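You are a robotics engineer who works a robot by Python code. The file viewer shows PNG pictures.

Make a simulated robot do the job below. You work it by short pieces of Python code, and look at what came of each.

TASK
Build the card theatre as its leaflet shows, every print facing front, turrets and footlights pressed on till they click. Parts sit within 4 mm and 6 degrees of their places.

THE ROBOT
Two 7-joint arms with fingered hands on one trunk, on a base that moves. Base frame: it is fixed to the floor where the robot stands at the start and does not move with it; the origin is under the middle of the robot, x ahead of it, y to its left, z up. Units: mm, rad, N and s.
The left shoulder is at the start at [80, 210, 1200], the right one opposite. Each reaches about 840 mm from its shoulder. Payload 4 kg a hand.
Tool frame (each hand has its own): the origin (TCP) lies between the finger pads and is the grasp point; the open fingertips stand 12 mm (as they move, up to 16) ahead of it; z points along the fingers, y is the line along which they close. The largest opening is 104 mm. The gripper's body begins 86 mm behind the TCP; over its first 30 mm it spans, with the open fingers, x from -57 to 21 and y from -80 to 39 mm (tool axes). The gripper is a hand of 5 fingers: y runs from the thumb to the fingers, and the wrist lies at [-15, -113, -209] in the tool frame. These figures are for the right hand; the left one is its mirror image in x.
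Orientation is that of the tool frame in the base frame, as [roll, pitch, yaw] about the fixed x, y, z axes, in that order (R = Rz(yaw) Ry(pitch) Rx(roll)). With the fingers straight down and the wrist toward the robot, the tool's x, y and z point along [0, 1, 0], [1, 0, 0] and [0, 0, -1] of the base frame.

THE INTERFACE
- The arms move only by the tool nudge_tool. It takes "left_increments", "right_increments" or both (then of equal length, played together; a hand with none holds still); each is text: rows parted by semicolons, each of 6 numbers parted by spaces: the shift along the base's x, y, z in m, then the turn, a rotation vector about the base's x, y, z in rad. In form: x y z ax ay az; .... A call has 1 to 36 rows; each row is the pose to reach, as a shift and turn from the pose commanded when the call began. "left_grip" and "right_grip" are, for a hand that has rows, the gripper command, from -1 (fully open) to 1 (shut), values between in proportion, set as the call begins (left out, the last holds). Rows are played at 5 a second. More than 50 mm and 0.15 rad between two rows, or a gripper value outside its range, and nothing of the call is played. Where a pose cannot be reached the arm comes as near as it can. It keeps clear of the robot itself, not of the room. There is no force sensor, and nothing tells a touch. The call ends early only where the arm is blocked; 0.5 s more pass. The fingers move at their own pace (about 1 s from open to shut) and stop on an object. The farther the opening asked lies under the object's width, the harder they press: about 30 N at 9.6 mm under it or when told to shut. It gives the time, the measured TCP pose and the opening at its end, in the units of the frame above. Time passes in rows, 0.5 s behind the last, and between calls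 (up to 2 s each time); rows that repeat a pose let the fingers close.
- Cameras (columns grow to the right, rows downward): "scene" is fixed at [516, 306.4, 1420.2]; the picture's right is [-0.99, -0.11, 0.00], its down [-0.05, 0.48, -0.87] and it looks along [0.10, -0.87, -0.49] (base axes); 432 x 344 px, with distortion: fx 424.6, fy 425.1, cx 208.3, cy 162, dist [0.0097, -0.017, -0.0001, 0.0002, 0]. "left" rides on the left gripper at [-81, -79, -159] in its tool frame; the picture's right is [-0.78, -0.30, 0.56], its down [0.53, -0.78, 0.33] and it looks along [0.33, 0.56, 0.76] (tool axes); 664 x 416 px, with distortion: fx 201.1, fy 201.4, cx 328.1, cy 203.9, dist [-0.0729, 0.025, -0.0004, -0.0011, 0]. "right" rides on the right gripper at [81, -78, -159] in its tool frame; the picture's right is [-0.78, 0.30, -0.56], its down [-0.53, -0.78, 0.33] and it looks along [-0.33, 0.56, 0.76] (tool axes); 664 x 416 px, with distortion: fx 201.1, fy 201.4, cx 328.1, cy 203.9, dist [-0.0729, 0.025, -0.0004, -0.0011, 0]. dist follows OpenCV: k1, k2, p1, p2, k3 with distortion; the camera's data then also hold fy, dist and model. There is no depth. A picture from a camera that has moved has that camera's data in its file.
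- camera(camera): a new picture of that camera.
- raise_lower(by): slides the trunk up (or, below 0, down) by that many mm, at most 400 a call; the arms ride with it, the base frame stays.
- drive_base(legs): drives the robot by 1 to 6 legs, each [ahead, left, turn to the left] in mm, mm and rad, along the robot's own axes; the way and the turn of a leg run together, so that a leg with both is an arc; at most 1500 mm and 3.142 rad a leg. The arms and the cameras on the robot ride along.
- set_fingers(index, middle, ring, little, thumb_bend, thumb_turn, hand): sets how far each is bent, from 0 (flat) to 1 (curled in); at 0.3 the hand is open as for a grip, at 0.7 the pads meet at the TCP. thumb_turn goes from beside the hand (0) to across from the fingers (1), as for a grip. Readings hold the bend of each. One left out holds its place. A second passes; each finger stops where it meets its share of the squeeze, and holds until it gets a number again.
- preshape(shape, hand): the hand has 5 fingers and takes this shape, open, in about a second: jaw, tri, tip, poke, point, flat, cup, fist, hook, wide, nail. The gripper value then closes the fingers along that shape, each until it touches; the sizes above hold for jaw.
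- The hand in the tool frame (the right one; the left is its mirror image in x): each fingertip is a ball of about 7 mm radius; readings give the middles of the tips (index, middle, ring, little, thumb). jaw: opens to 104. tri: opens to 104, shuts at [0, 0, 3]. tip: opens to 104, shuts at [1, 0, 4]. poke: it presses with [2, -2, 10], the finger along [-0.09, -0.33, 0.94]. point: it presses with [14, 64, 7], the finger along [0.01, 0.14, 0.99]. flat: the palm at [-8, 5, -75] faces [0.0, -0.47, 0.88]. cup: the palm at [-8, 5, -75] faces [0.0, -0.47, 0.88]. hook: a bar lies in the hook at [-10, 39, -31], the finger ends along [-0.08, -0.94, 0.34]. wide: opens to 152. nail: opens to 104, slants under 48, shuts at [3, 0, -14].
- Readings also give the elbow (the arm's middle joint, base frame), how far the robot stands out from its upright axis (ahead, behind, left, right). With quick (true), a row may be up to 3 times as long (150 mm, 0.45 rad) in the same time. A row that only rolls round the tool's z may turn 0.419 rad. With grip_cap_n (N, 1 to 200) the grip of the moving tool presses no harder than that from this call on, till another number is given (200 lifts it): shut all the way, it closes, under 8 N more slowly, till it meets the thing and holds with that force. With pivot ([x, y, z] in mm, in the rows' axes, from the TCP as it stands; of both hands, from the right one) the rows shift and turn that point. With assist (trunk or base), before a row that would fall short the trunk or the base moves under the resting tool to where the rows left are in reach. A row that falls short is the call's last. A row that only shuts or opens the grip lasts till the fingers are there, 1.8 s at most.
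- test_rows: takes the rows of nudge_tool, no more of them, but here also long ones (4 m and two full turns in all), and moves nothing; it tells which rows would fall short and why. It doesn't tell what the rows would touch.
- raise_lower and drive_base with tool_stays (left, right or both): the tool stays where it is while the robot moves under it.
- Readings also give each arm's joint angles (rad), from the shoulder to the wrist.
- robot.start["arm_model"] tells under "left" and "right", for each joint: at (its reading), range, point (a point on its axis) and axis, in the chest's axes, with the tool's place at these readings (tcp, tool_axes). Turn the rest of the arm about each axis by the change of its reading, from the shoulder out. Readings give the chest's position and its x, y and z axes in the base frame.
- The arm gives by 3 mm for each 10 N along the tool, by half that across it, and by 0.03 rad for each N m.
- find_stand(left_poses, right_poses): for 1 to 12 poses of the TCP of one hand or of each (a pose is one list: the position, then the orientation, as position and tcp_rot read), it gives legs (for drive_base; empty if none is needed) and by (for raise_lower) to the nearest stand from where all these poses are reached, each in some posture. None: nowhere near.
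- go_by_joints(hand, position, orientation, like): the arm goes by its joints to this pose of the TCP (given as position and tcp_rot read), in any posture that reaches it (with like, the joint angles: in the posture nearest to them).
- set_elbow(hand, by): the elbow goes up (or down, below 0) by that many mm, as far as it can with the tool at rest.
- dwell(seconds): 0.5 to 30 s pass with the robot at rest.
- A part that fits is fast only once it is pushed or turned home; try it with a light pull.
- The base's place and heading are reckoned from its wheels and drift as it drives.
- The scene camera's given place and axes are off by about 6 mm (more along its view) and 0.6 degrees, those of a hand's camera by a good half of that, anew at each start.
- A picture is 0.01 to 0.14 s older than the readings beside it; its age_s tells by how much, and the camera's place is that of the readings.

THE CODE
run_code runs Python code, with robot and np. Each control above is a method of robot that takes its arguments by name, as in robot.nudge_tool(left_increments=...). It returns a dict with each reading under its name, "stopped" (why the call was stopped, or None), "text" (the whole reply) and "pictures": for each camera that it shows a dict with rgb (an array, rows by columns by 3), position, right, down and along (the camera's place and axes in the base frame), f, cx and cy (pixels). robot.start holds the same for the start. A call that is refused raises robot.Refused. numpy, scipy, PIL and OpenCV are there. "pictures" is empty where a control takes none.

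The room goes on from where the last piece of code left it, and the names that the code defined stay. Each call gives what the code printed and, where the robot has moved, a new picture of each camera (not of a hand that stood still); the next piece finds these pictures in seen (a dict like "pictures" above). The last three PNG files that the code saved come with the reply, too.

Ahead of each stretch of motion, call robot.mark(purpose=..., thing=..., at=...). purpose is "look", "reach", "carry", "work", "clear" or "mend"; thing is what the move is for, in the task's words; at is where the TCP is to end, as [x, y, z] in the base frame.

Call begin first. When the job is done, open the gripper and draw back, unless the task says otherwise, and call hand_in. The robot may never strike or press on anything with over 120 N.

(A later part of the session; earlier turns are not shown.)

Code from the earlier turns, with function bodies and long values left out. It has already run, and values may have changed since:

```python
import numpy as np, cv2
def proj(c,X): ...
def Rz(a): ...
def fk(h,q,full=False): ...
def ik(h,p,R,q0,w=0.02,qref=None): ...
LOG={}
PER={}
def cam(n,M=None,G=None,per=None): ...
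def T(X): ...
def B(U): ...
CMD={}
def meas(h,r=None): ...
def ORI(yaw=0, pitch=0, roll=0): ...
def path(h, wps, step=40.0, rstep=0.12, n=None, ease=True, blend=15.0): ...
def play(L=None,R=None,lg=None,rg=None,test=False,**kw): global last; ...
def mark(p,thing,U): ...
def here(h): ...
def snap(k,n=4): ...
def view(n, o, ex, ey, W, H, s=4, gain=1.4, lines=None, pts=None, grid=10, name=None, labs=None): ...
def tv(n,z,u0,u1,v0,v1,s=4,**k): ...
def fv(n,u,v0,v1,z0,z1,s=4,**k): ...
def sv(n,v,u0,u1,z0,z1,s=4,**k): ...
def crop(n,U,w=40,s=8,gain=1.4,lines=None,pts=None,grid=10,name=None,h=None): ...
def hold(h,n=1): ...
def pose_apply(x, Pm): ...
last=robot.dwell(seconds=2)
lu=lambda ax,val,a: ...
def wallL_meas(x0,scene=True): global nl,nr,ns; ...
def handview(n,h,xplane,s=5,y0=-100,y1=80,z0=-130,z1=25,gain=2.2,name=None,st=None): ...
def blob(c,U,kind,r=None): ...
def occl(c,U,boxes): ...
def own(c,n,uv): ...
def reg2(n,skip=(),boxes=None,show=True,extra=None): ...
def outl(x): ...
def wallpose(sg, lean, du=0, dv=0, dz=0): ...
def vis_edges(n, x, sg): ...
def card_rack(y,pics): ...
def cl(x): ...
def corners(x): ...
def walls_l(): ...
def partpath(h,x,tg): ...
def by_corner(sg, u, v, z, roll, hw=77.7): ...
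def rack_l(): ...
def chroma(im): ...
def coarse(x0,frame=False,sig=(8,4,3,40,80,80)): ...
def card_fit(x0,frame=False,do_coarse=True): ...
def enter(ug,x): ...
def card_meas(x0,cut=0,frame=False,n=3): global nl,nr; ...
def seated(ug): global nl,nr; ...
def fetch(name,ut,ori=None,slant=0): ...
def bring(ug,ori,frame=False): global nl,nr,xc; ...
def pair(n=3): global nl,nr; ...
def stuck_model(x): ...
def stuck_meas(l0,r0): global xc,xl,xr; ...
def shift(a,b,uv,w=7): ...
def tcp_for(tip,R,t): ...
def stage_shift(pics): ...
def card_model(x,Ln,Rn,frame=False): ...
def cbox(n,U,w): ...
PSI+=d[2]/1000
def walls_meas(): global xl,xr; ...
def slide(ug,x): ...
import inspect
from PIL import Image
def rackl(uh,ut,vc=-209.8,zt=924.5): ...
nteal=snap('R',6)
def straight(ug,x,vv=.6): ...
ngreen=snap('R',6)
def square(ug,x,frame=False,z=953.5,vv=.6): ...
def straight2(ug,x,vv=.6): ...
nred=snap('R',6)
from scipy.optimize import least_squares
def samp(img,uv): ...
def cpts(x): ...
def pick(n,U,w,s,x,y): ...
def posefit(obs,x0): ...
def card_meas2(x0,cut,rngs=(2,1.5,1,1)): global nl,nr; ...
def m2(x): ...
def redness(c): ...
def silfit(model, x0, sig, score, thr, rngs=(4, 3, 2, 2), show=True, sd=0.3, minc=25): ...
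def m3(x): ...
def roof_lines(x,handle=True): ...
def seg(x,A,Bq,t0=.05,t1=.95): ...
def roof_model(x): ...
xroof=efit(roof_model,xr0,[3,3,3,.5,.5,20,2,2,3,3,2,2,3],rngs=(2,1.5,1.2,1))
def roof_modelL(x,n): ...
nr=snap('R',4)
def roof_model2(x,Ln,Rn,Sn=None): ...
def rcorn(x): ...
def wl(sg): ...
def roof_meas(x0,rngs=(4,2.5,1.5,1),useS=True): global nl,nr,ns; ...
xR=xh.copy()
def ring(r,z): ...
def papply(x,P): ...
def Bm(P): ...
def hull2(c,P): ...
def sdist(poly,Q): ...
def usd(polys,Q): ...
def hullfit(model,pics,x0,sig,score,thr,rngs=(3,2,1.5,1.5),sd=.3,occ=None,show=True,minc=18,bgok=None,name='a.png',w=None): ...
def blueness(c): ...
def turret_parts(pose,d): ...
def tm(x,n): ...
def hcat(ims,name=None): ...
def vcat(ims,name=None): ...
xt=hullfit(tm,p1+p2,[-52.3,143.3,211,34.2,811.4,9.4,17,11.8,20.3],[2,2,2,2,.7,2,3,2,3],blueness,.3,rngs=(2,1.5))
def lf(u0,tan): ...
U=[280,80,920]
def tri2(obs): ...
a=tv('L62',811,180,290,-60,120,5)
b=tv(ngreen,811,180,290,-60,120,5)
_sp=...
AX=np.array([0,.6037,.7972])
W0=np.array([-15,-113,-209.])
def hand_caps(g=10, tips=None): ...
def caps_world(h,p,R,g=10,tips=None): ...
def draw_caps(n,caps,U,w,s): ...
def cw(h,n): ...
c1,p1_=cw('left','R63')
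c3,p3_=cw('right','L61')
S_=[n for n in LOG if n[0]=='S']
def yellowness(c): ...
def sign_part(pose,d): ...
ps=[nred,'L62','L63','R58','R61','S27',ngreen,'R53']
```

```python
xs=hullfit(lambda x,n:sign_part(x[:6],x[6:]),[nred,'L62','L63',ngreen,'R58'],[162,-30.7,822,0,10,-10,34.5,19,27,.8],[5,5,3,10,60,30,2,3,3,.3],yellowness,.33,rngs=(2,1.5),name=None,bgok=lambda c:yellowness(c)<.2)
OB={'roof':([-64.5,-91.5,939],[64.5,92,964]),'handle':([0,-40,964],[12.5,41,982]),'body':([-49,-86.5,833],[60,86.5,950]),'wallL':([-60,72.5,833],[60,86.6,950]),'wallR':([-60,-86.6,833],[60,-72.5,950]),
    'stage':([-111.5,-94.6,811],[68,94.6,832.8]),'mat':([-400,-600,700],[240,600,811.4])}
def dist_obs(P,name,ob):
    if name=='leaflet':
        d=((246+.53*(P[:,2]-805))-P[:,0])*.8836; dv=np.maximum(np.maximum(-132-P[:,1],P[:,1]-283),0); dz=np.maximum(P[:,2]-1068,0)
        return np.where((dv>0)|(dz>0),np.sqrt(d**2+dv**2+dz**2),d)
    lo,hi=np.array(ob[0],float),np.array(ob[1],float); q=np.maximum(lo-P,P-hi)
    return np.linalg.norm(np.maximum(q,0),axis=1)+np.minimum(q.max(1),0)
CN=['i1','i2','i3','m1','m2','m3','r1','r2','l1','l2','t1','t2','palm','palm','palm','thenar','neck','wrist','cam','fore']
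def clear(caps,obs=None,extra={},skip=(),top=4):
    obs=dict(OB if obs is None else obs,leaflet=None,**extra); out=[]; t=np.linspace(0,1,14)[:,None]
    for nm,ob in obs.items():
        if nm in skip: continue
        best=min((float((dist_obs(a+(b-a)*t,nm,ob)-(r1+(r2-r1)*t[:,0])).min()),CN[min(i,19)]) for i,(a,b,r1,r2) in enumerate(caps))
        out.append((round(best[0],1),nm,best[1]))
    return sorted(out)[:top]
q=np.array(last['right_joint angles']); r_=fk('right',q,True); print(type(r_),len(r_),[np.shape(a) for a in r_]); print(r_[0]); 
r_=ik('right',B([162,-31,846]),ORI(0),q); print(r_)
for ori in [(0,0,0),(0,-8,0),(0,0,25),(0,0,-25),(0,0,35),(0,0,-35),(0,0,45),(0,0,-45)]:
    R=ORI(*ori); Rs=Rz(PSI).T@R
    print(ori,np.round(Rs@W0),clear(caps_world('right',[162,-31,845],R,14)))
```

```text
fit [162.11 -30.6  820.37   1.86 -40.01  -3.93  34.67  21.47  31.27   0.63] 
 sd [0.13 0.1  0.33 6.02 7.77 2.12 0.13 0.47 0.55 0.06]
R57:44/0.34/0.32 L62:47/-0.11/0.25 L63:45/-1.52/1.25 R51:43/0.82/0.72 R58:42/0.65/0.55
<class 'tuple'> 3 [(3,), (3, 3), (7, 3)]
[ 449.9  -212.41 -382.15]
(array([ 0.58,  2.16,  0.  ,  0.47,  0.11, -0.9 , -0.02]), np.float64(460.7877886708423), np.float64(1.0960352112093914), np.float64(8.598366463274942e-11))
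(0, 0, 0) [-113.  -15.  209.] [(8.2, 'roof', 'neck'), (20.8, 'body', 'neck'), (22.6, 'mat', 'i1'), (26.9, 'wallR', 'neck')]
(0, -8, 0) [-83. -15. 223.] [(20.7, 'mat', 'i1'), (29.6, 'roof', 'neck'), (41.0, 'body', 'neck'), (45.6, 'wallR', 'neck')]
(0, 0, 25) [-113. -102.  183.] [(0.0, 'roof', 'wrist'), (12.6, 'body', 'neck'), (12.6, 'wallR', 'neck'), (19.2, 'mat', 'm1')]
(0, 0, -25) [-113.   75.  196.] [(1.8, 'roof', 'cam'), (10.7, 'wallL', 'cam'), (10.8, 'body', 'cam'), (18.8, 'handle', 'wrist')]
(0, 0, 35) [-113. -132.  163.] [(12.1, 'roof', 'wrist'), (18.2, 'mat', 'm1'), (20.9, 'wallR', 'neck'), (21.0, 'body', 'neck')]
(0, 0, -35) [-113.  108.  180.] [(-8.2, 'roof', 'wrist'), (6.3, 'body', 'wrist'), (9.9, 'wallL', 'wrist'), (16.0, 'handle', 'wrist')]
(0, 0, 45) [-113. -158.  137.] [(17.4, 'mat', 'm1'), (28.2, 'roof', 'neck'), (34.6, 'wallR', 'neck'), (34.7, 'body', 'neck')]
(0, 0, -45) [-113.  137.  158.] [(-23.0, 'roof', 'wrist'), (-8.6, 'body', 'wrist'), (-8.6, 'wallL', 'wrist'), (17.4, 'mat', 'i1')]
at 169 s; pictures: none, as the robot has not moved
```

```python
def chest(dz=0): return np.array(last['chest position'])+[0,0,dz],np.array(last['chest axes']).T
def ikw(h,U,R,q0,dz=0):
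    c,Ax=chest(dz); o=ik(h,Ax.T@(B(U)-c),Ax.T@R,np.array(q0,float)); P=fk(h,o[0],True)[2]
    return o[0],o[1],o[2],np.array([T(c+Ax@p) for p in P])
def follow(h,poses,dz=0,q0=None,g=20,extra={},skip=(),every=1,pr=True):
    # poses: list of (base position, R); walks the arm model along them
    q=np.array(last[h+'_joint angles']) if q0 is None else q0; worst={}
    for i,(p,R) in enumerate(poses):
        q,e1,e2,P=ikw(h,T(p),R,q,dz); caps=caps_world(h,T(p),R,g)+[(P[5],P[3],40,48)]
        cl_=clear(caps,extra=extra,skip=skip,top=3)
        if pr and (i%every==0 or i==len(poses)-1): print(i,np.round(T(p)),'err %.1f'%e1,np.round(q,2),'elb',np.round(P[3]),cl_)
    return q
print(ikw('right',here('right'),CMD['right'][1],last['right_joint angles'])[3][3],T(last['right_elbow']))
w=path('right',[(here('right')+[40,0,60],ORI(55)),([170,-120,1000],ORI(25)),([208,30,960],ORI(15)),([210,34,870],ORI(15)),([210,34,824.5],ORI(15))],step=40)
for dz in (0,-60): print('dz',dz); follow('right',w,dz=dz,g=30,every=2)
```

```text
[-328.79 -422.46 1090.55] [-334.66 -362.08 1035.3 ]
dz 0
0 [ -11. -215.  918.] err 0.0 [ 1.18  0.86 -1.45  1.53  1.37 -1.23 -0.95] elb [-324. -425. 1095.] [(75.5, 'roof', 'i2'), (80.4, 'wallR', 'i2'), (80.5, 'body', 'i2')]
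2 [  28. -210.  967.] err 0.0 [ 1.08  0.96 -1.37  1.57  1.3  -1.19 -0.6 ] elb [-296. -432. 1116.] [(77.4, 'roof', 'i2'), (84.9, 'wallR', 'i1'), (85.0, 'body', 'i1')]
4 [  92. -169.  982.] err 0.0 [ 0.83  1.01 -1.29  1.45  1.12 -1.11 -0.24] elb [-236. -406. 1129.] [(62.9, 'roof', 'i1'), (73.1, 'wallR', 'i1'), (73.2, 'body', 'i1')]
6 [ 156. -129.  997.] err 0.0 [ 0.56  1.09 -1.2   1.25  0.95 -1.09  0.08] elb [-179. -363. 1147.] [(84.5, 'roof', 't1'), (95.8, 'body', 't1'), (95.8, 'wallR', 't1')]
8 [185. -63. 985.] err 0.0 [ 0.3   1.09 -1.11  1.08  0.76 -1.07  0.28] elb [-148. -303. 1145.] [(88.4, 'roof', 't2'), (98.3, 'body', 't2'), (98.3, 'wallR', 't2')]
10 [203.  10. 965.] err 0.0 [ 0.01  1.09 -0.95  0.83  0.56 -1.03  0.41] elb [-133. -226. 1141.] [(76.3, 'leaflet', 'm1'), (100.4, 'roof', 't2'), (107.7, 'body', 't2')]
12 [209.  32. 904.] err 0.0 [-0.19  1.01 -0.66  0.59  0.33 -0.88  0.36] elb [-149. -174. 1118.] [(41.9, 'leaflet', 'm1'), (81.5, 'mat', 'i1'), (86.9, 'roof', 'neck')]
14 [210.  34. 838.] err 0.0 [-0.35  1.   -0.19  0.29  0.02 -0.65  0.23] elb [-164. -129. 1113.] [(10.5, 'leaflet', 'm1'), (15.7, 'mat', 'i1'), (32.6, 'roof', 'cam')]
15 [210.  34. 825.] err 0.1 [-0.39  1.03  0.09  0.19 -0.2  -0.57  0.19] elb [-165. -113. 1120.] [(2.1, 'mat', 'i1'), (4.1, 'leaflet', 'm1'), (23.4, 'roof', 'cam')]
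dz -60
0 [ -11. -215.  918.] err 0.0 [ 1.17  1.04 -1.45  1.62  1.51 -1.24 -0.82] elb [-310. -453. 1079.] [(75.5, 'roof', 'i2'), (80.4, 'wallR', 'i2'), (80.5, 'body', 'i2')]
2 [  28. -210.  967.] err 0.0 [ 1.07  1.14 -1.36  1.63  1.44 -1.21 -0.49] elb [-280. -456. 1103.] [(77.4, 'roof', 'i2'), (84.9, 'wallR', 'i1'), (85.0, 'body', 'i1')]
4 [  92. -169.  982.] err 0.0 [ 0.83  1.19 -1.29  1.49  1.26 -1.16 -0.15] elb [-220. -426. 1116.] [(62.9, 'roof', 'i1'), (73.1, 'wallR', 'i1'), (73.2, 'body', 'i1')]
6 [ 156. -129.  997.] err 0.0 [ 0.57  1.25 -1.22  1.29  1.07 -1.16  0.14] elb [-165. -377. 1131.] [(84.5, 'roof', 't1'), (95.8, 'body', 't1'), (95.8, 'wallR', 't1')]
8 [185. -63. 985.] err 0.0 [ 0.33  1.24 -1.17  1.12  0.89 -1.15  0.34] elb [-132. -316. 1127.] [(88.4, 'roof', 't2'), (98.3, 'body', 't2'), (98.3, 'wallR', 't2')]
10 [203.  10. 965.] err 0.0 [ 0.05  1.22 -1.05  0.9   0.69 -1.13  0.46] elb [-116. -240. 1119.] [(76.3, 'leaflet', 'm1'), (100.4, 'roof', 't2'), (107.7, 'body', 't2')]
12 [209.  32. 904.] err 0.0 [-0.1   1.1  -0.87  0.73  0.49 -1.02  0.43] elb [-130. -198. 1085.] [(41.9, 'leaflet', 'm1'), (81.5, 'mat', 'i1'), (84.6, 'handle', 'fore')]
14 [210.  34. 838.] err 0.0 [-0.21  1.01 -0.62  0.56  0.31 -0.86  0.35] elb [-151. -169. 1057.] [(10.5, 'leaflet', 'm1'), (15.7, 'mat', 'i1'), (29.7, 'handle', 'fore')]
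15 [210.  34. 825.] err 0.0 [-0.24  1.   -0.55  0.51  0.26 -0.82  0.33] elb [-155. -161. 1054.] [(2.1, 'mat', 'i1'), (4.1, 'leaflet', 'm1'), (18.9, 'handle', 'fore')]
at 169 s; pictures: none, as the robot has not moved
```

```python
PR=pose_apply(xR,[-20.1,-67.9,0]); PL=pose_apply(xR,[-20.1,67.9,0]); print(PR,PL)
ims=[crop('L67',PR+[0,0,3],10,22,grid=0),crop('R67',PR+[0,0,3],10,22,grid=0),crop(nred,[131.7,108.2,847],14,16,grid=0),crop('S27',PL+[0,0,3],8,27,grid=0)]
ims2=[crop('L66',PL+[0,0,3],10,22,grid=0),crop('R67',PL+[0,0,3],8,27,grid=0),crop('R67',[-98.6,-65.8,835],8,27,grid=0),crop(nteal,[-98.6,-65.8,835],8,27,grid=0)]
vcat([hcat(ims),hcat(ims2)],'a.png')
hcat([tv('L67',964,-70,0,-85,30,8),tv('R67',964,-70,0,-85,30,8)],'b.png')
```

```text
[-20.98 -67.13 963.99] [-19.32  68.66 964.1 ]
Traceback (most recent call last):
  File "code137", line 5, in <module>
    hcat([tv('L67',964,-70,0,-85,30,8),tv('R67',964,-70,0,-85,30,8)],'b.png')
          ~~^^^^^^^^^^^^^^^^^^^^^^^^^^
TypeError: 'numpy.ndarray' object is not callable
at 169 s; pictures: a.png
```

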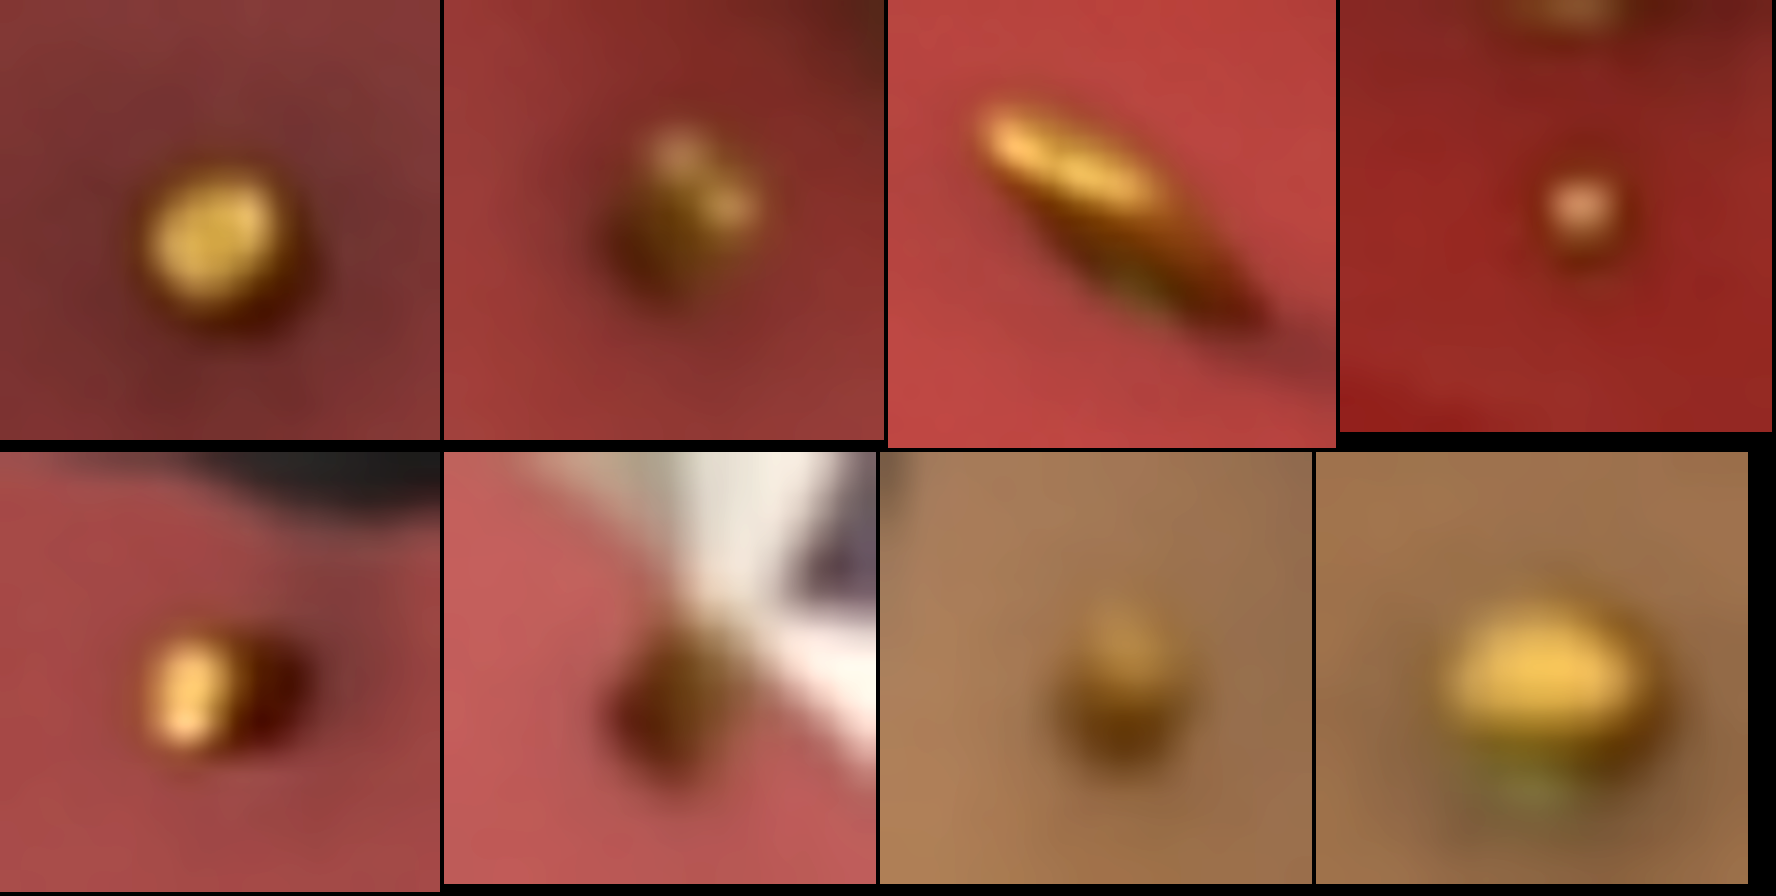

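```python
import types
print(type(tv),type(fv),type(sv),type(view))
G_=globals()
fns={k:v for k,v in G_.items() if isinstance(v,types.FunctionType) and v.__globals__ is G_}
def names(co):
    s=set(co.co_names)
    for c in co.co_consts:
        if isinstance(c,types.CodeType): s|=names(c)
    return s
for k in ['fv','sv','view','crop','play','path','mark','snap','reg2','efit','cam','proj','ik','fk','meas','state','pose_apply','B','T','here','ORI','sync','G']:
    f=G_[k]; print(k,f.__code__.co_filename,{n:(type(G_[n]).__name__+(':'+G_[n].__code__.co_filename if isinstance(G_[n],types.FunctionType) else '')) for n in names(f.__code__) if n in G_ and n not in('np',)})
```

```text
<class 'function'> <class 'function'> <class 'function'> <class 'function'>
fv <string> {'view': 'function:<string>'}
sv <string> {'view': 'function:<string>'}
view <string> {'cam': 'function:code9', 'save': 'function:<string>', 'T': 'function:code9', 'B': 'function:code9', 'warp': 'function:<string>', 'AX': 'ndarray', 'cv2': 'module'}
crop <string> {'cam': 'function:code9', 'up': 'function:<string>', 'save': 'function:<string>', 'B': 'function:code9', 'proj': 'function:<string>', 'cv2': 'module'}
play <string> {'robot': 'Robot', 'CMD': 'dict', 'state': 'function:<string>', 'rows': 'function:code21', 'last': 'dict'}
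path <string> {'B': 'function:code9', 'Rot': 'type', 'Slerp': 'type', 'CMD': 'dict', 'r_': 'tuple'}
mark <string> {'robot': 'Robot', 'B': 'function:code9', 'mark': 'function:<string>'}
snap <string> {'CNT': 'dict', 'keep': 'function:code8', 'last': 'dict', 'shot': 'function:code3'}
cam code9 {'LOG': 'dict', 'PER': 'dict', 'MOUNT': 'dict', 'corr': 'function:<string>', 'moved': 'function:<string>', 'G0': 'ndarray'}
proj <string> {'Rof': 'function:<string>', 'T': 'function:code9'}
fk <string> {'Rv': 'function:<string>', 'T': 'function:code9', 'AM': 'dict'}
meas <string> {'last': 'dict', 'Reul': 'function:<string>'}
state <string> {'CMD': 'dict', 'last': 'dict', 'meas': 'function:<string>', 'Rot': 'type', 'Rz': 'function:<string>', 'PSI': 'float64', 'T': 'function:code9'}
pose_apply <string> {'Rv': 'function:<string>', 'T': 'function:code9'}
B code9 {'T': 'function:code9', 'ORG': 'ndarray', 'PSI': 'float64', 'Rz': 'function:<string>'}
T code9 {'PSI': 'float64', 'ORG': 'ndarray', 'Rz': 'function:<string>'}
here <string> {'CMD': 'dict', 'T': 'function:code9'}
ORI <string> {'Ry': 'function:<string>', 'RD': 'ndarray', 'Rz': 'function:<string>', 'Rx': 'function:<string>', 'PSI': 'float64'}
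sync <string> {'meas': 'function:<string>', 'CMD': 'dict'}
G <string> {}
at 169 s; pictures: none, as the robot has not moved
```

```python
import dis,io
s=io.StringIO(); dis.dis(view,file=s); L_=s.getvalue().split('\n')
i=[k for k,l in enumerate(L_) if '(AX' in l]; print(i)
for k in i[:3]: print('\n'.join(L_[max(0,k-8):k+12])); print('---')
print([k for k,f in fns.items() if 'AX' in names(f.__code__)])
```

```text
[29, 32]

   6            LOAD_GLOBAL              6 (np)
                LOAD_ATTR                9 (ascontiguousarray + NULL|self)
                LOAD_GLOBAL             11 (warp + NULL)
                LOAD_FAST               13 (c)
                LOAD_GLOBAL             13 (B + NULL)
                LOAD_DEREF               1 (o)
                CALL                     1
                LOAD_GLOBAL             15 (AX + NULL)
                LOAD_DEREF               2 (ex)
                CALL                     1
                LOAD_GLOBAL             15 (AX + NULL)
                LOAD_DEREF               3 (ey)
                CALL                     1
                LOAD_FAST_LOAD_FAST     69 (W, H)
                LOAD_DEREF               6 (s)
                LOAD_CONST               0 (None)
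                LOAD_FAST                7 (gain)
                CALL                     9
                CALL                     1
---
                LOAD_GLOBAL             11 (warp + NULL)
                LOAD_FAST               13 (c)
                LOAD_GLOBAL             13 (B + NULL)
                LOAD_DEREF               1 (o)
                CALL                     1
                LOAD_GLOBAL             15 (AX + NULL)
                LOAD_DEREF               2 (ex)
                CALL                     1
                LOAD_GLOBAL             15 (AX + NULL)
                LOAD_DEREF               3 (ey)
                CALL                     1
                LOAD_FAST_LOAD_FAST     69 (W, H)
                LOAD_DEREF               6 (s)
                LOAD_CONST               0 (None)
                LOAD_FAST                7 (gain)
                CALL                     9
                CALL                     1
                STORE_FAST              14 (im)

   7            LOAD_GLOBAL              6 (np)
---
['view', 'hand_caps']
at 169 s; pictures: none, as the robot has not moved
```

```python
HAX=np.array([0,.6037,.7972])
exec(inspect.getsource(hand_caps).replace('W0+AX','W0+HAX'))
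def AX(d): return Rz(PSI)@np.array(d,float)
def peg_part(P,r=2.7,h=6.,ch=.7): return [np.array(P)+np.r_[ring(r,0),ring(r,h-ch),ring(r-ch,h)]]
def brass(c): return (c[...,1]-c[...,2]+0.)/(c[...,0]*.5+c[...,1]*.5+10.)
print([np.round(brass(samp(LOG[n]['rgb'],proj(cam(n),B(P)))),2) for n in('L67','R67') for P in (PR+[0,0,3],PR+[0,0,6],PR+[-12,0,0])])
for n in ('R67','L66','R66'): LOG[n+'x']=LOG[n]; PER[n+'x']=PER[n]
pp=['L67','L66','R67','R66']; pq=['L66x','R67x','R66x','S27']
xp=hullfit(lambda x,n:peg_part(np.r_[x[:2] if n in pp else x[2:4],964.05],x[4],x[5]),pp+pq,[PR[0],PR[1],PL[0],PL[1],2.7,6],[2,2,2,2,1,2],brass,.16,rngs=(2,1.5,1.5),minc=10)
hcat([tv('L67',964,-70,0,-85,30,8),tv('R67',964,-70,0,-85,30,8)],'b.png')
```

```text
Traceback (most recent call last):
  File "code140", line 6, in <module>
    print([np.round(brass(samp(LOG[n]['rgb'],proj(cam(n),B(P)))),2) for n in('L67','R67') for P in (PR+[0,0,3],PR+[0,0,6],PR+[-12,0,0])])
                          ~~~~^^^^^^^^^^^^^^^^^^^^^^^^^^^^^^^^^
  File "code107", line 5, in samp
    return np.stack([ndi.map_coordinates(img[...,k].astype(float),[uv[...,1],uv[...,0]],order=1,mode='nearest') for k in range(3)],-1)
                     ~~~~~~~~~~~~~~~~~~~^^^^^^^^^^^^^^^^^^^^^^^^^^^^^^^^^^^^^^^^^^^^^^^^^^^^^^^^^^^^^^^^^^^^^^^
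RuntimeError: input and output rank must be > 0
at 169 s; pictures: none, as the robot has not moved
```

```python
print([np.round(brass(samp(LOG[n]['rgb'],proj(cam(n),B(P))[None])),2) for n in('L67','R67') for P in (PR+[0,0,3],PR+[0,0,6],PR+[-12,0,0])])
for n in ('R67','L66','R66'): LOG[n+'x']=LOG[n]; PER[n+'x']=PER[n]
pp=['L67','L66','R67','R66']; pq=['L66x','R67x','R66x','S27']
xp=hullfit(lambda x,n:peg_part(np.r_[x[:2] if n in pp else x[2:4],964.05],x[4],x[5]),pp+pq,[PR[0],PR[1],PL[0],PL[1],2.7,6],[2,2,2,2,1,2],brass,.16,rngs=(2,1.5,1.5),minc=10)
hcat([tv('L67',964,-70,0,-85,30,8),tv('R67',964,-70,0,-85,30,8)],'b.png')
```

```text
[array([0.46]), array([0.46]), array([0.01]), array([0.5]), array([0.37]), array([0.03])]
fit [-21.18 -66.6  -19.18  69.12   2.68   6.15] 
 sd [0.08 0.07 0.1  0.2  0.05 0.16]
L67:21/-0.27/0.52 L66:21/0.05/0.24 R67:20/0.22/0.29 R66:20/0.19/0.37 L66x:18/-0.23/0.34 R67x:17/0.00/0.48 R66x:17/-0.01/0.40 S27:9/-0.12/0.56
at 169 s; pictures: a.png, b.png
```

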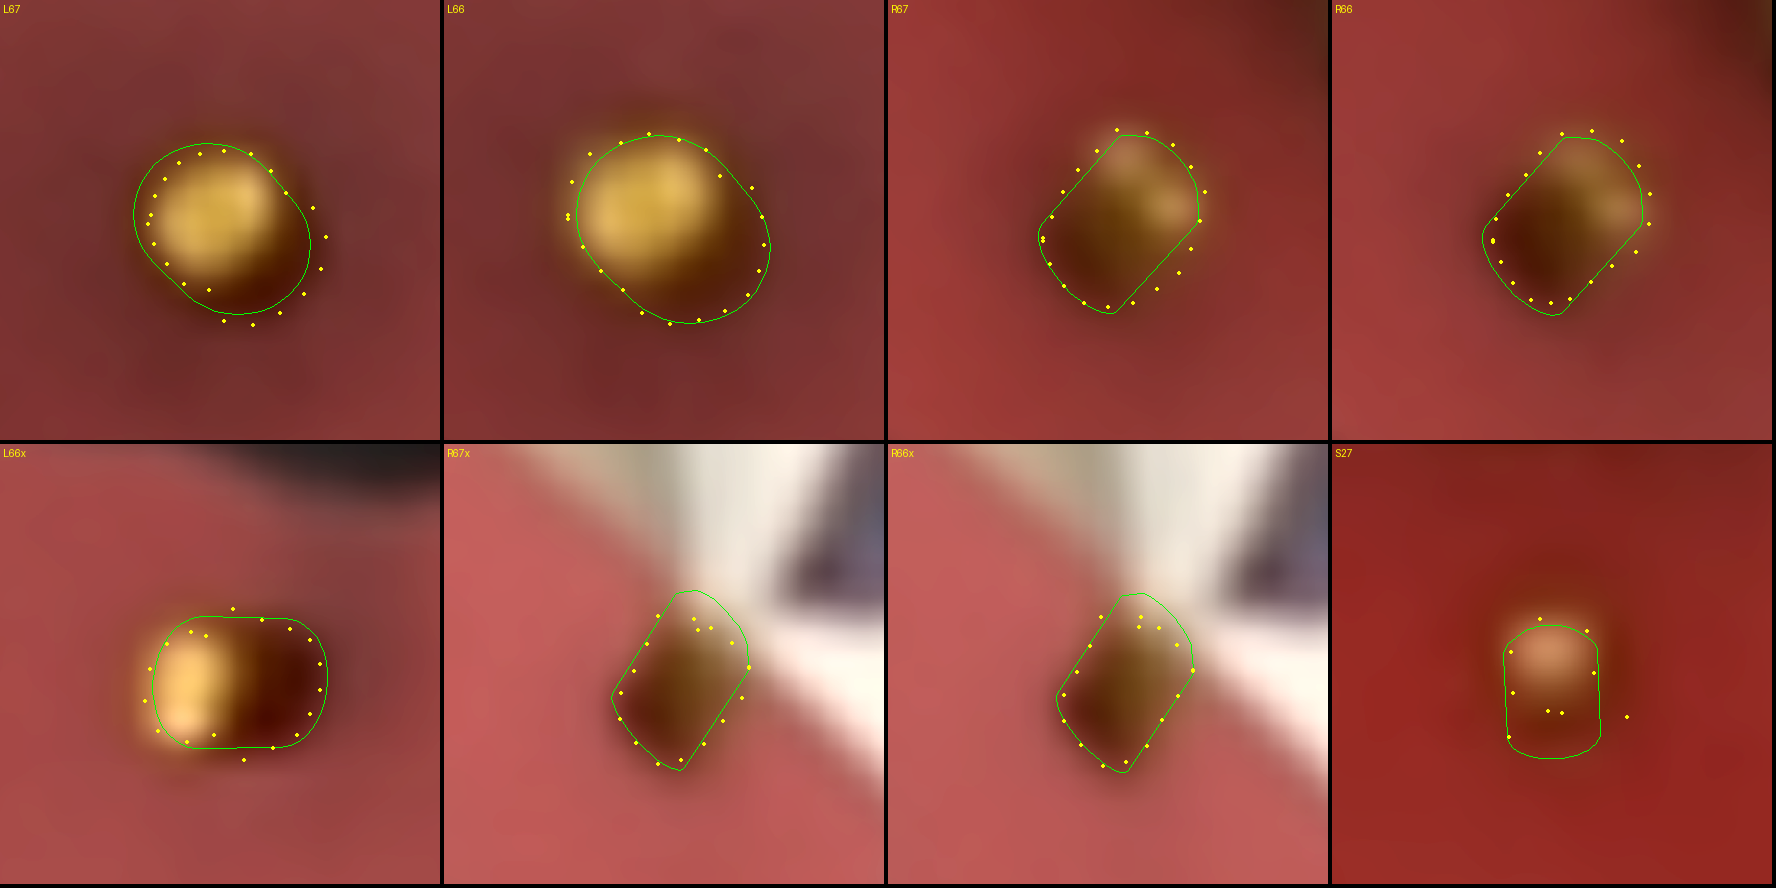

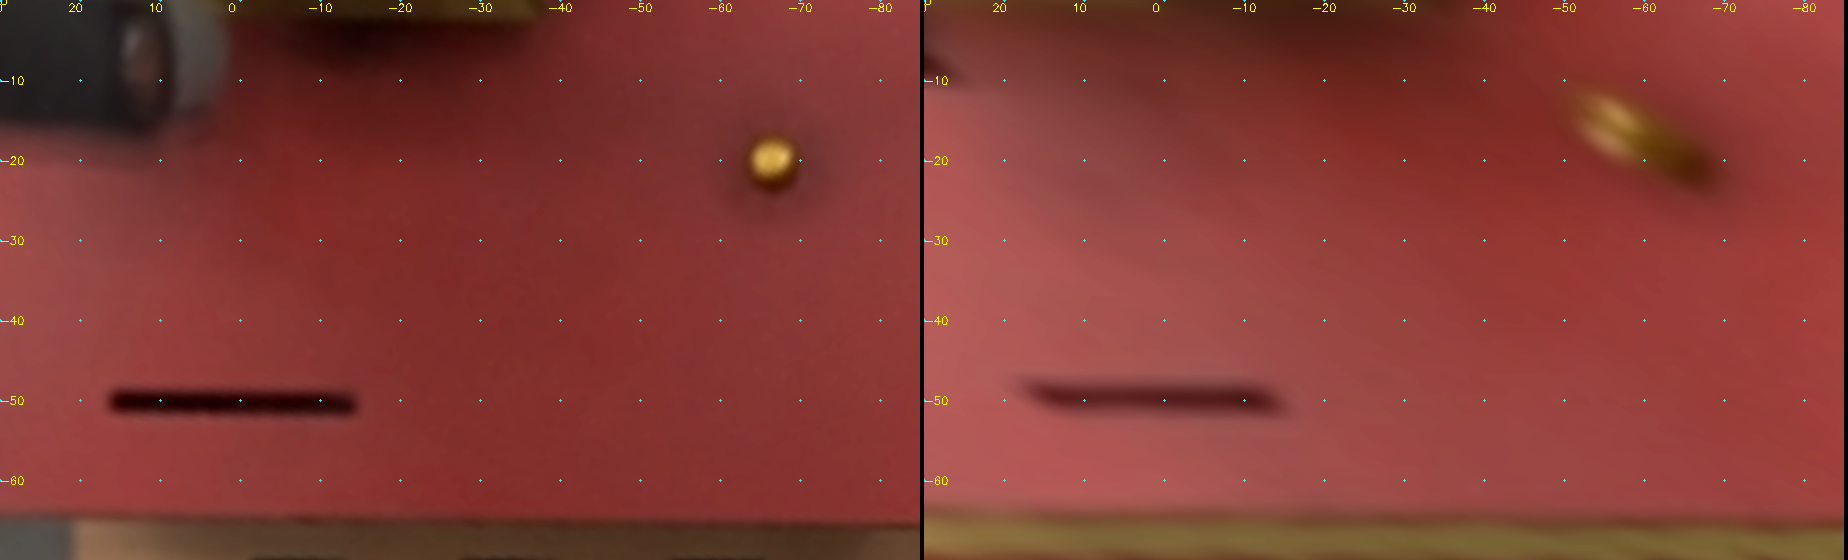

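```python
PEGR=np.array([xp[0],xp[1],964.05]); PEGL=np.array([xp[2],xp[3],964.05]); TD=xt[5:9].copy()
T2=np.array([211.03,34.22,811.45]); T1=np.array([-52.3,143.35,811.45])
p=here('left'); oL=np.array([-2.0,0.3,1.8]); RT=ORI(0,5)
w=path('left',[(p+[0,0,22],None),([120,20,1005],RT),([203,33,960],None),(np.array([209.7,34.2,890])-oL,None),(np.array([209.7,34.2,858])-oL,None)],step=40)
w2=w+[(B(np.array([209.7,34.2,825])-oL),RT)]
follow('left',w2,g=30,every=2); r=play(w2,None,test=True)
```

```text
0 [   8.    1. 1001.] err 0.0 [-0.39  0.49 -0.25  1.74 -0.25 -1.69  0.59] elb [-277.  168. 1017.] [(14.5, 'handle', 't1'), (25.9, 'roof', 'm1'), (39.9, 'body', 'm1')]
2 [  83.   14. 1005.] err 0.0 [-1.08  0.79  0.93  1.53 -0.69 -1.28  0.04] elb [-311.   22. 1073.] [(29.4, 'roof', 't1'), (43.4, 'body', 't1'), (43.4, 'handle', 't2')]
4 [156.  26. 986.] err 0.0 [-0.89  0.9   0.92  1.25 -0.69 -1.09 -0.01] elb [-262.   26. 1094.] [(58.6, 'roof', 't2'), (70.0, 'body', 't2'), (82.8, 'wallL', 't2')]
6 [206.  33. 936.] err 0.0 [-0.67  0.91  0.77  0.92 -0.65 -0.92  0.09] elb [-223.   60. 1095.] [(63.1, 'leaflet', 'i1'), (90.4, 'roof', 'thenar'), (99.5, 'handle', 'fore')]
8 [212.  34. 870.] err 0.0 [-0.54  0.84  0.56  0.72 -0.58 -0.76  0.26] elb [-217.   95. 1078.] [(26.9, 'leaflet', 'i1'), (43.7, 'roof', 'wrist'), (46.6, 'mat', 't1')]
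10 [212.  34. 823.] err 0.0 [-0.43  0.83  0.35  0.53 -0.55 -0.64  0.42] elb [-208.  118. 1074.] [(-0.1, 'mat', 't1'), (5.0, 'leaflet', 'i1'), (6.1, 'roof', 'wrist')]
every row is in reach
left fingertips at the last pose, as now bent (base frame): [[871.0, -606.0, 823.0], [877.0, -588.0, 822.0], [853.0, -560.0, 886.0], [858.0, -549.0, 891.0], [833.0, -578.0, 819.0]]
at 169 s; pictures: scene
```

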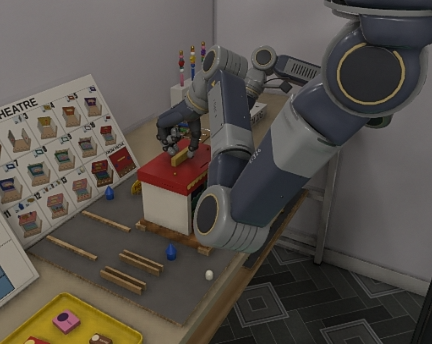

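```python
RT=ORI(0,3)
w=path('left',[(p+[0,0,22],None),([120,20,1005],RT),([203,33,960],None),(np.array([209.7,34.2,890])-oL,None),(np.array([209.7,34.2,860])-oL,None)],step=40)
mark('reach','turret',[209.7,34.2,825])
r=play(w,None); print(r['left_fingertips'])
pl0=PER['L62'].copy(); nl=snap('L',4); PER[nl]=np.zeros(6); ns=snap('S')
def hocc(h):
    def f(n):
        caps,_=cw(h,n); return [np.r_[a+_sp*r1,b+_sp*r2] for a,b,r1,r2 in [caps[i] for i in (0,1,3,4,10,11)]]
    return f
x=hullfit(lambda x,n:turret_parts(np.r_[x,811.45,0,0,0],TD),[nl,ns],T2[:2],[3,3],blueness,.3,occ=hocc('left'),w=30)
x=hullfit(lambda x,n:turret_parts(np.r_[x,811.45,0,0,0],TD),[nl],T2[:2],[3,3],blueness,.3,occ=hocc('left'),name=None)
Image.fromarray(LOG[ns]['rgb'][60:260,40:300]).resize((1300,1000),Image.BICUBIC).save('b.png')
```

```text
t 172.0 chest z 1290.9
left at [210.78  34.42 859.4 ] off [-0.92  0.52  1.2 ] rot off [ 2.   -4.23 -1.02] gap 30.2 q [-0.07  0.89 -0.77  0.67  0.13 -0.84  0.72] elb [-171.  207. 1090.]
[[-9.1, 22.1, 3.9], [8.3, 22.5, 4.1], [24.9, -7.0, -53.8], [35.9, -9.3, -62.7], [0.4, -23.0, 2.8]]
pic L68
pic S28
fit [210.35  32.73] 
 sd [0.09 0.08]
L68:58/-0.00/0.30 S28:28/0.05/0.82
fit [210.21  32.59] 
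 sd [0.09 0.08]
L68:58/-0.05/0.26
at 172 s; pictures: scene, left, a.png, b.png
```

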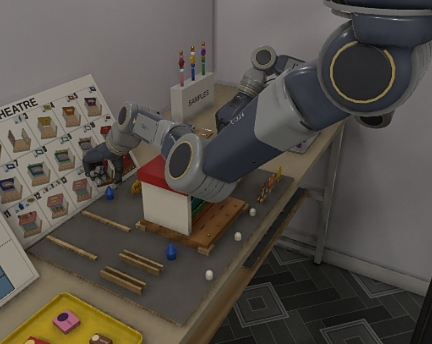

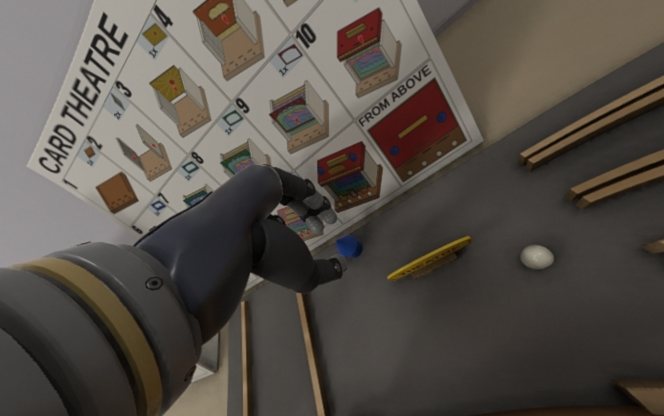

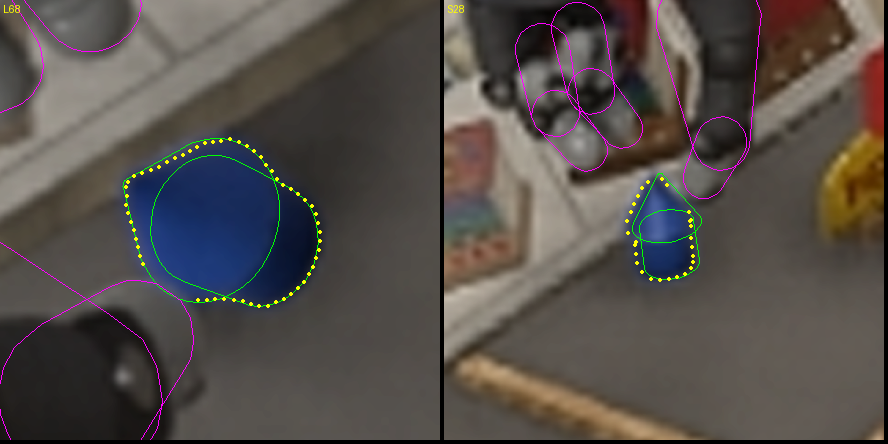

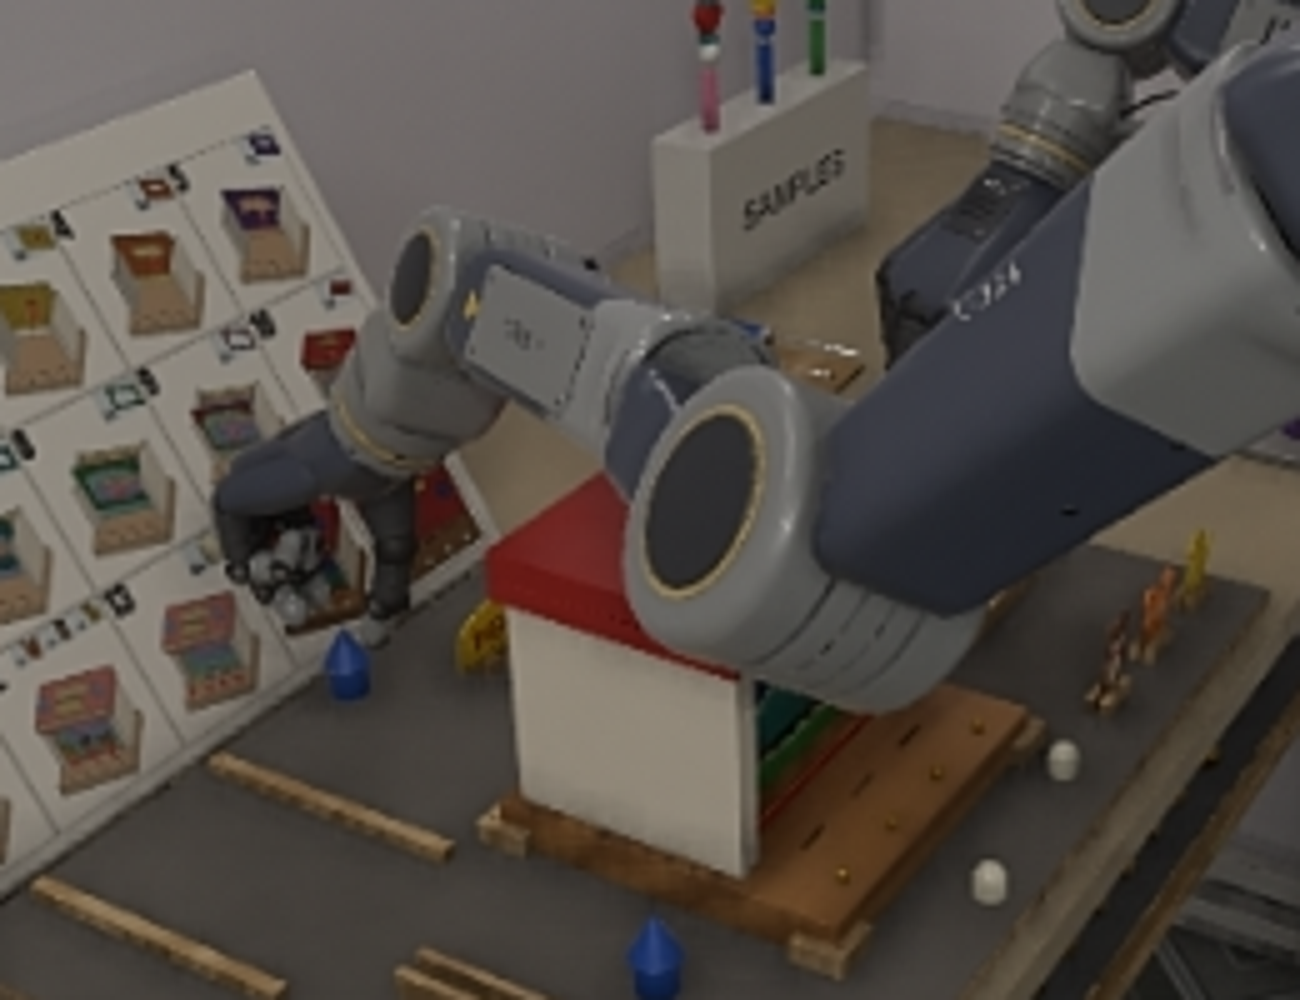

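```python
p=here('left'); pe=p+[-1.7,-1.4,0]; pe[2]=823.7
w=path('left',[(np.r_[pe[:2],846],None),(pe,None)],step=14)
mark('reach','turret',pe)
r=play(w,None)
r=play(hold('left'),None,lg=1); print(r['left_fingertips'])
nl=snap('L',4); PER[nl]=np.zeros(6); ng=nl
def tfit(pics,x0,sig=(3,3,3,60,60,.01),h='left',**k):
    return hullfit(lambda x,n:turret_parts(x,TD),pics,x0,sig,blueness,.3,occ=hocc(h),**k)
xg=tfit([nl],[210.3,32.8,811.45,0,0,0],sig=(3,3,.7,60,60,.01),w=25)
```

```text
t 173.3 chest z 1290.9
left at [208.83  32.89 823.7 ] off [-1.17  0.39  0.  ] rot off [ 2.   -4.23 -1.02] gap 30.2 q [-0.12  0.89 -0.77  0.54  0.11 -0.73  0.76] elb [-174.  200. 1088.]
t 174.4 chest z 1290.8
left at [208.78  32.76 823.8 ] off [-1.22  0.26  0.1 ] rot off [ 2.   -4.23 -1.02] gap 16.7 q [-0.12  0.89 -0.77  0.54  0.11 -0.73  0.76] elb [-174.  200. 1088.]
[[-9.2, 14.8, 3.3], [9.7, 13.3, 3.6], [25.1, -6.9, -57.0], [36.0, -8.1, -62.6], [-1.4, -15.1, 3.3]]
pic L69
fit [209.68  30.76 811.46  25.03  -3.66   0.  ] 
 sd [ 0.56  0.36  0.66 19.75 59.12  0.01]
L69:10/0.02/0.08
at 174 s; pictures: scene, left, a.png
```

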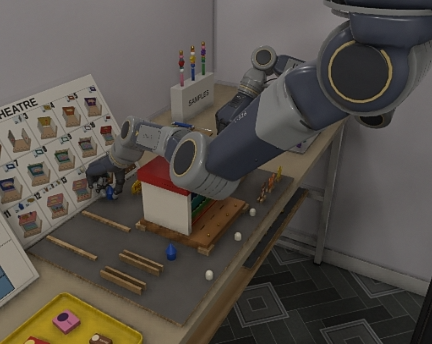

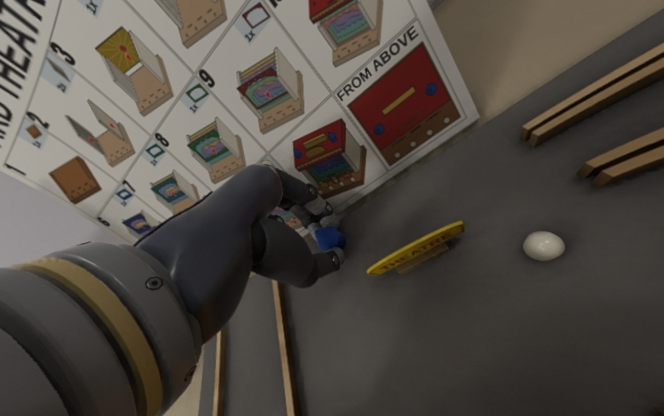

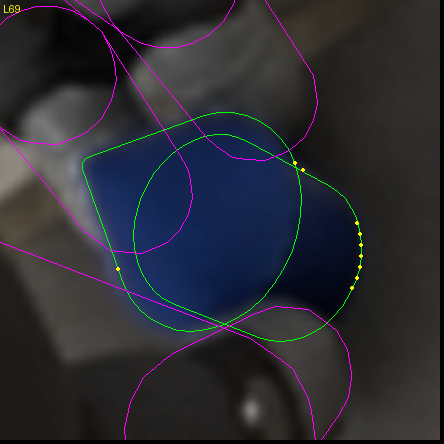

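```python
def hocc(h,ctr=None):
    def f(n):
        caps,p=cw(h,n); c=T(cam(n)['position']); dc=np.linalg.norm((p if ctr is None else ctr)+[0,0,-3]-c)
        if n[0]==h[0].upper(): idx=(10,11)
        else: idx=[i for i in (0,1,3,4,10,11) if np.linalg.norm(caps[i][0]-c)<dc+2]
        return [np.r_[a+_sp*r1,b+_sp*r2] for a,b,r1,r2 in [caps[i] for i in idx]]
    return f
xg=tfit([nl],[210.3,32.8,811.45,0,0,0],sig=(3,3,.7,60,60,.01),w=25,name='b.png')
p=here('left'); d=PEGR+[0,0,11.5]-np.array([xg[0],xg[1],811.45]); pe=p+d; print(pe)
w=path('left',[(p+[0,0,30],None),([200,30,950],None),([150,8,1008],None),([10,-58,1012],None),(pe+[0,0,10],None),(pe,None)],step=38)
follow('left',w,g=17,every=3)
mark('carry','turret',pe)
r=play(w,None); print(r['left_fingertips'])
def both(nL=4,nR=4,skL=('back','left','right','fl4'),skR=('back','left','fl4'),show=False):
    global nl,nr,ns
    pl,pr=PER[nl],PER[nr]; nl=snap('L',nL); nr=snap('R',nR); ns=snap('S'); PER[nl]=pl.copy(); PER[nr]=pr.copy()
    reg2(nl,skip=skL,show=show); reg2(nr,skip=skR,show=show)
both(show=True)
xg2=tfit([nl,nr],np.r_[PEGR+[0,0,11.5],xg[3:]],w=25)
```

```text
fit [209.41  31.   811.33  25.77  10.05   0.  ] 
 sd [ 0.42  0.28  0.62  8.93 10.19  0.01]
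L69:40/0.00/0.20
[-20.59 -65.1  987.8 ]
0 [210.  32. 841.] err 0.0 [-0.22  0.84 -0.33  0.59 -0.12 -0.78  0.59] elb [-187.  170. 1076.] [(19.1, 'mat', 't1'), (19.7, 'leaflet', 'i1'), (26.3, 'roof', 'wrist')]
3 [200.  30. 946.] err 0.0 [-0.69  0.94  0.82  0.94 -0.68 -0.97  0.07] elb [-221.   50. 1104.] [(77.3, 'leaflet', 'i1'), (93.6, 'roof', 'thenar'), (102.7, 'body', 't2')]
6 [ 130.   -1. 1009.] err 0.0 [-1.01  0.98  1.    1.31 -0.81 -1.16 -0.01] elb [-278.   -3. 1114.] [(57.8, 'roof', 't1'), (70.5, 'body', 't1'), (91.4, 'handle', 't2')]
9 [  35.  -46. 1011.] err 0.0 [-1.14  0.69  0.68  1.57 -0.7  -1.42  0.29] elb [-330.   42. 1050.] [(20.2, 'handle', 't1'), (36.5, 'roof', 't1'), (50.5, 'body', 't1')]
12 [-21. -65. 988.] err 0.0 [-1.1   0.49  0.38  1.67 -0.61 -1.53  0.54] elb [-343.   95. 1018.] [(9.8, 'handle', 'm1'), (13.0, 'roof', 't1'), (27.0, 'body', 't1')]
t 177.4 chest z 1290.7
left at [-20.19 -64.45 987.3 ] off [ 0.4   0.65 -0.5 ] rot off [ 2.   -4.23 -1.02] gap 14.0 q [-0.12  0.66 -0.96  1.68 -0.08 -1.72  1.04] elb [-222.  205. 1046.]
[[-9.2, 14.8, 3.3], [9.0, 12.0, 3.6], [25.4, -4.1, -65.9], [37.0, -5.0, -70.7], [0.8, -14.1, 2.8]]
pic L70
pic R68
pic S29
L70 per [-0.28 -0.28  0.44  1.58 -0.77 -0.06] fl1:2/1.0 fl2:2/0.6 fl3:2/0.1 peg1:2/0.1 peg2:2/0.1 peg3:2/0.1 peg4:2/0.2 front:8/0.1 fs-1:2/0.1 fe-1-1:1/0.0 fe-11:1/0.1 fs0:2/0.0 fe0-1:1/0.1 fe01:1/0.1 fs1:2/0.1 fe1-1:1/0.1 fe11:1/0.1
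R68 per [ 1.39  0.46  0.71 -1.31  4.33 -0.56] fl2:2/1.0 fl3:2/1.1 peg1:2/0.2 peg2:2/0.1 peg3:2/0.1 peg4:2/0.2 front:8/0.1 right:6/0.2 fs-1:2/0.1 fe-1-1:1/0.0 fe-11:1/0.2 fs0:2/0.1 fe0-1:1/0.2 fe01:1/0.0 fs1:2/0.1 fe1-1:1/0.0 fe11:1/0.1
fit [-17.38 -63.27 975.22  44.77 -19.74   0.  ] 
 sd [0.2  0.15 0.13 6.32 9.04 0.01]
L70:45/0.07/0.32 R68:50/-0.32/0.46
at 177 s; pictures: scene, left, b.png, a.png
```

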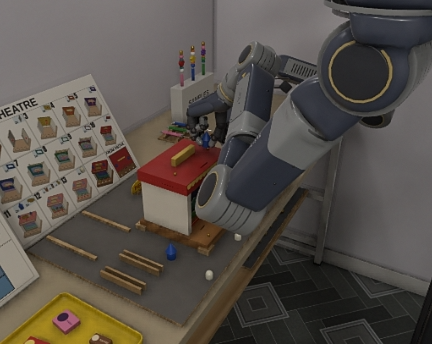

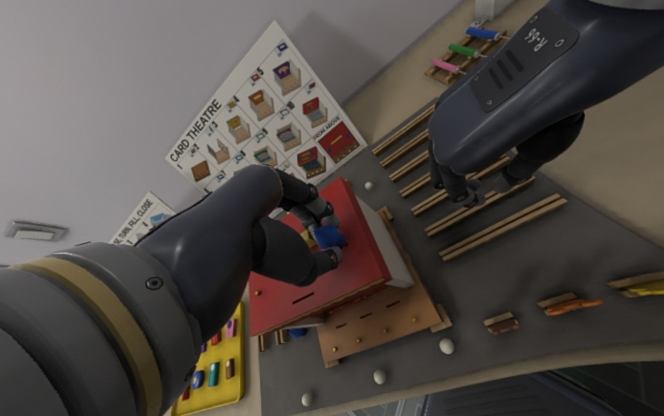

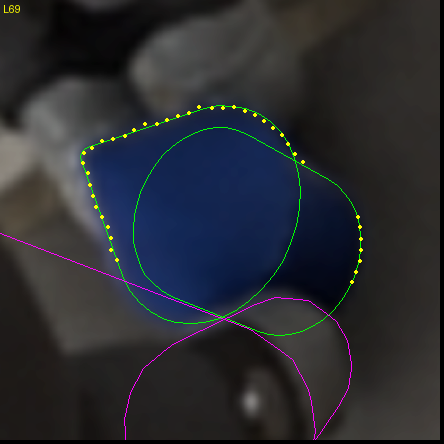

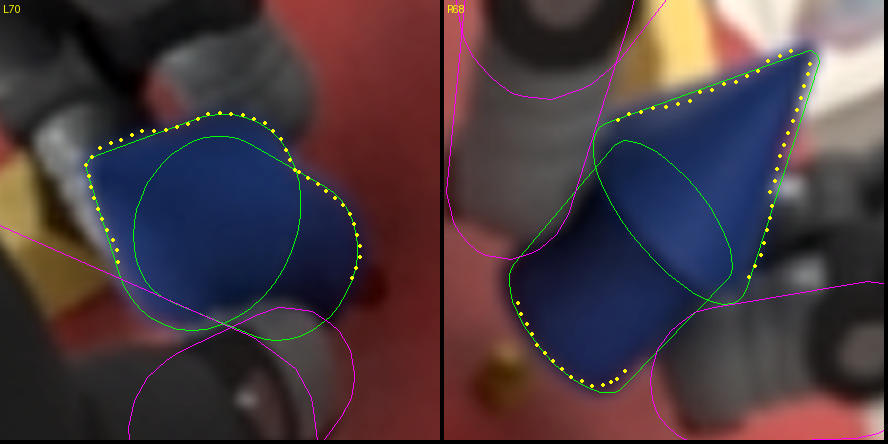

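```python
def roof_top_lines(x=None):
    x=xR if x is None else x
    Ls=roof_lines(np.r_[x[:6],xroof[6:]]); Ls.append(np.array([pose_apply(x,p) for p in [[-51.5,15.5,0],[-48.5,15.5,0],[-48.5,-15.5,0],[-51.5,-15.5,0],[-51.5,15.5,0]]]))
    for P in (PEGR,PEGL): Ls+= [P+np.r_[ring(2.7,0),ring(2.7,0)[:1]],P+np.r_[ring(2.2,6.15),ring(2.2,6.15)[:1]]]
    return Ls
hcat([crop(nl,PEGR+[0,0,5],45,10,lines=roof_top_lines(),grid=0),crop(nr,PEGR+[0,0,5],45,10,lines=roof_top_lines(),grid=0)],'a.png')
crop(ns,PEGR+[0,0,15],25,18,lines=roof_top_lines(),grid=0,name='b.png')
```

```text
at 177 s; pictures: a.png, b.png
```

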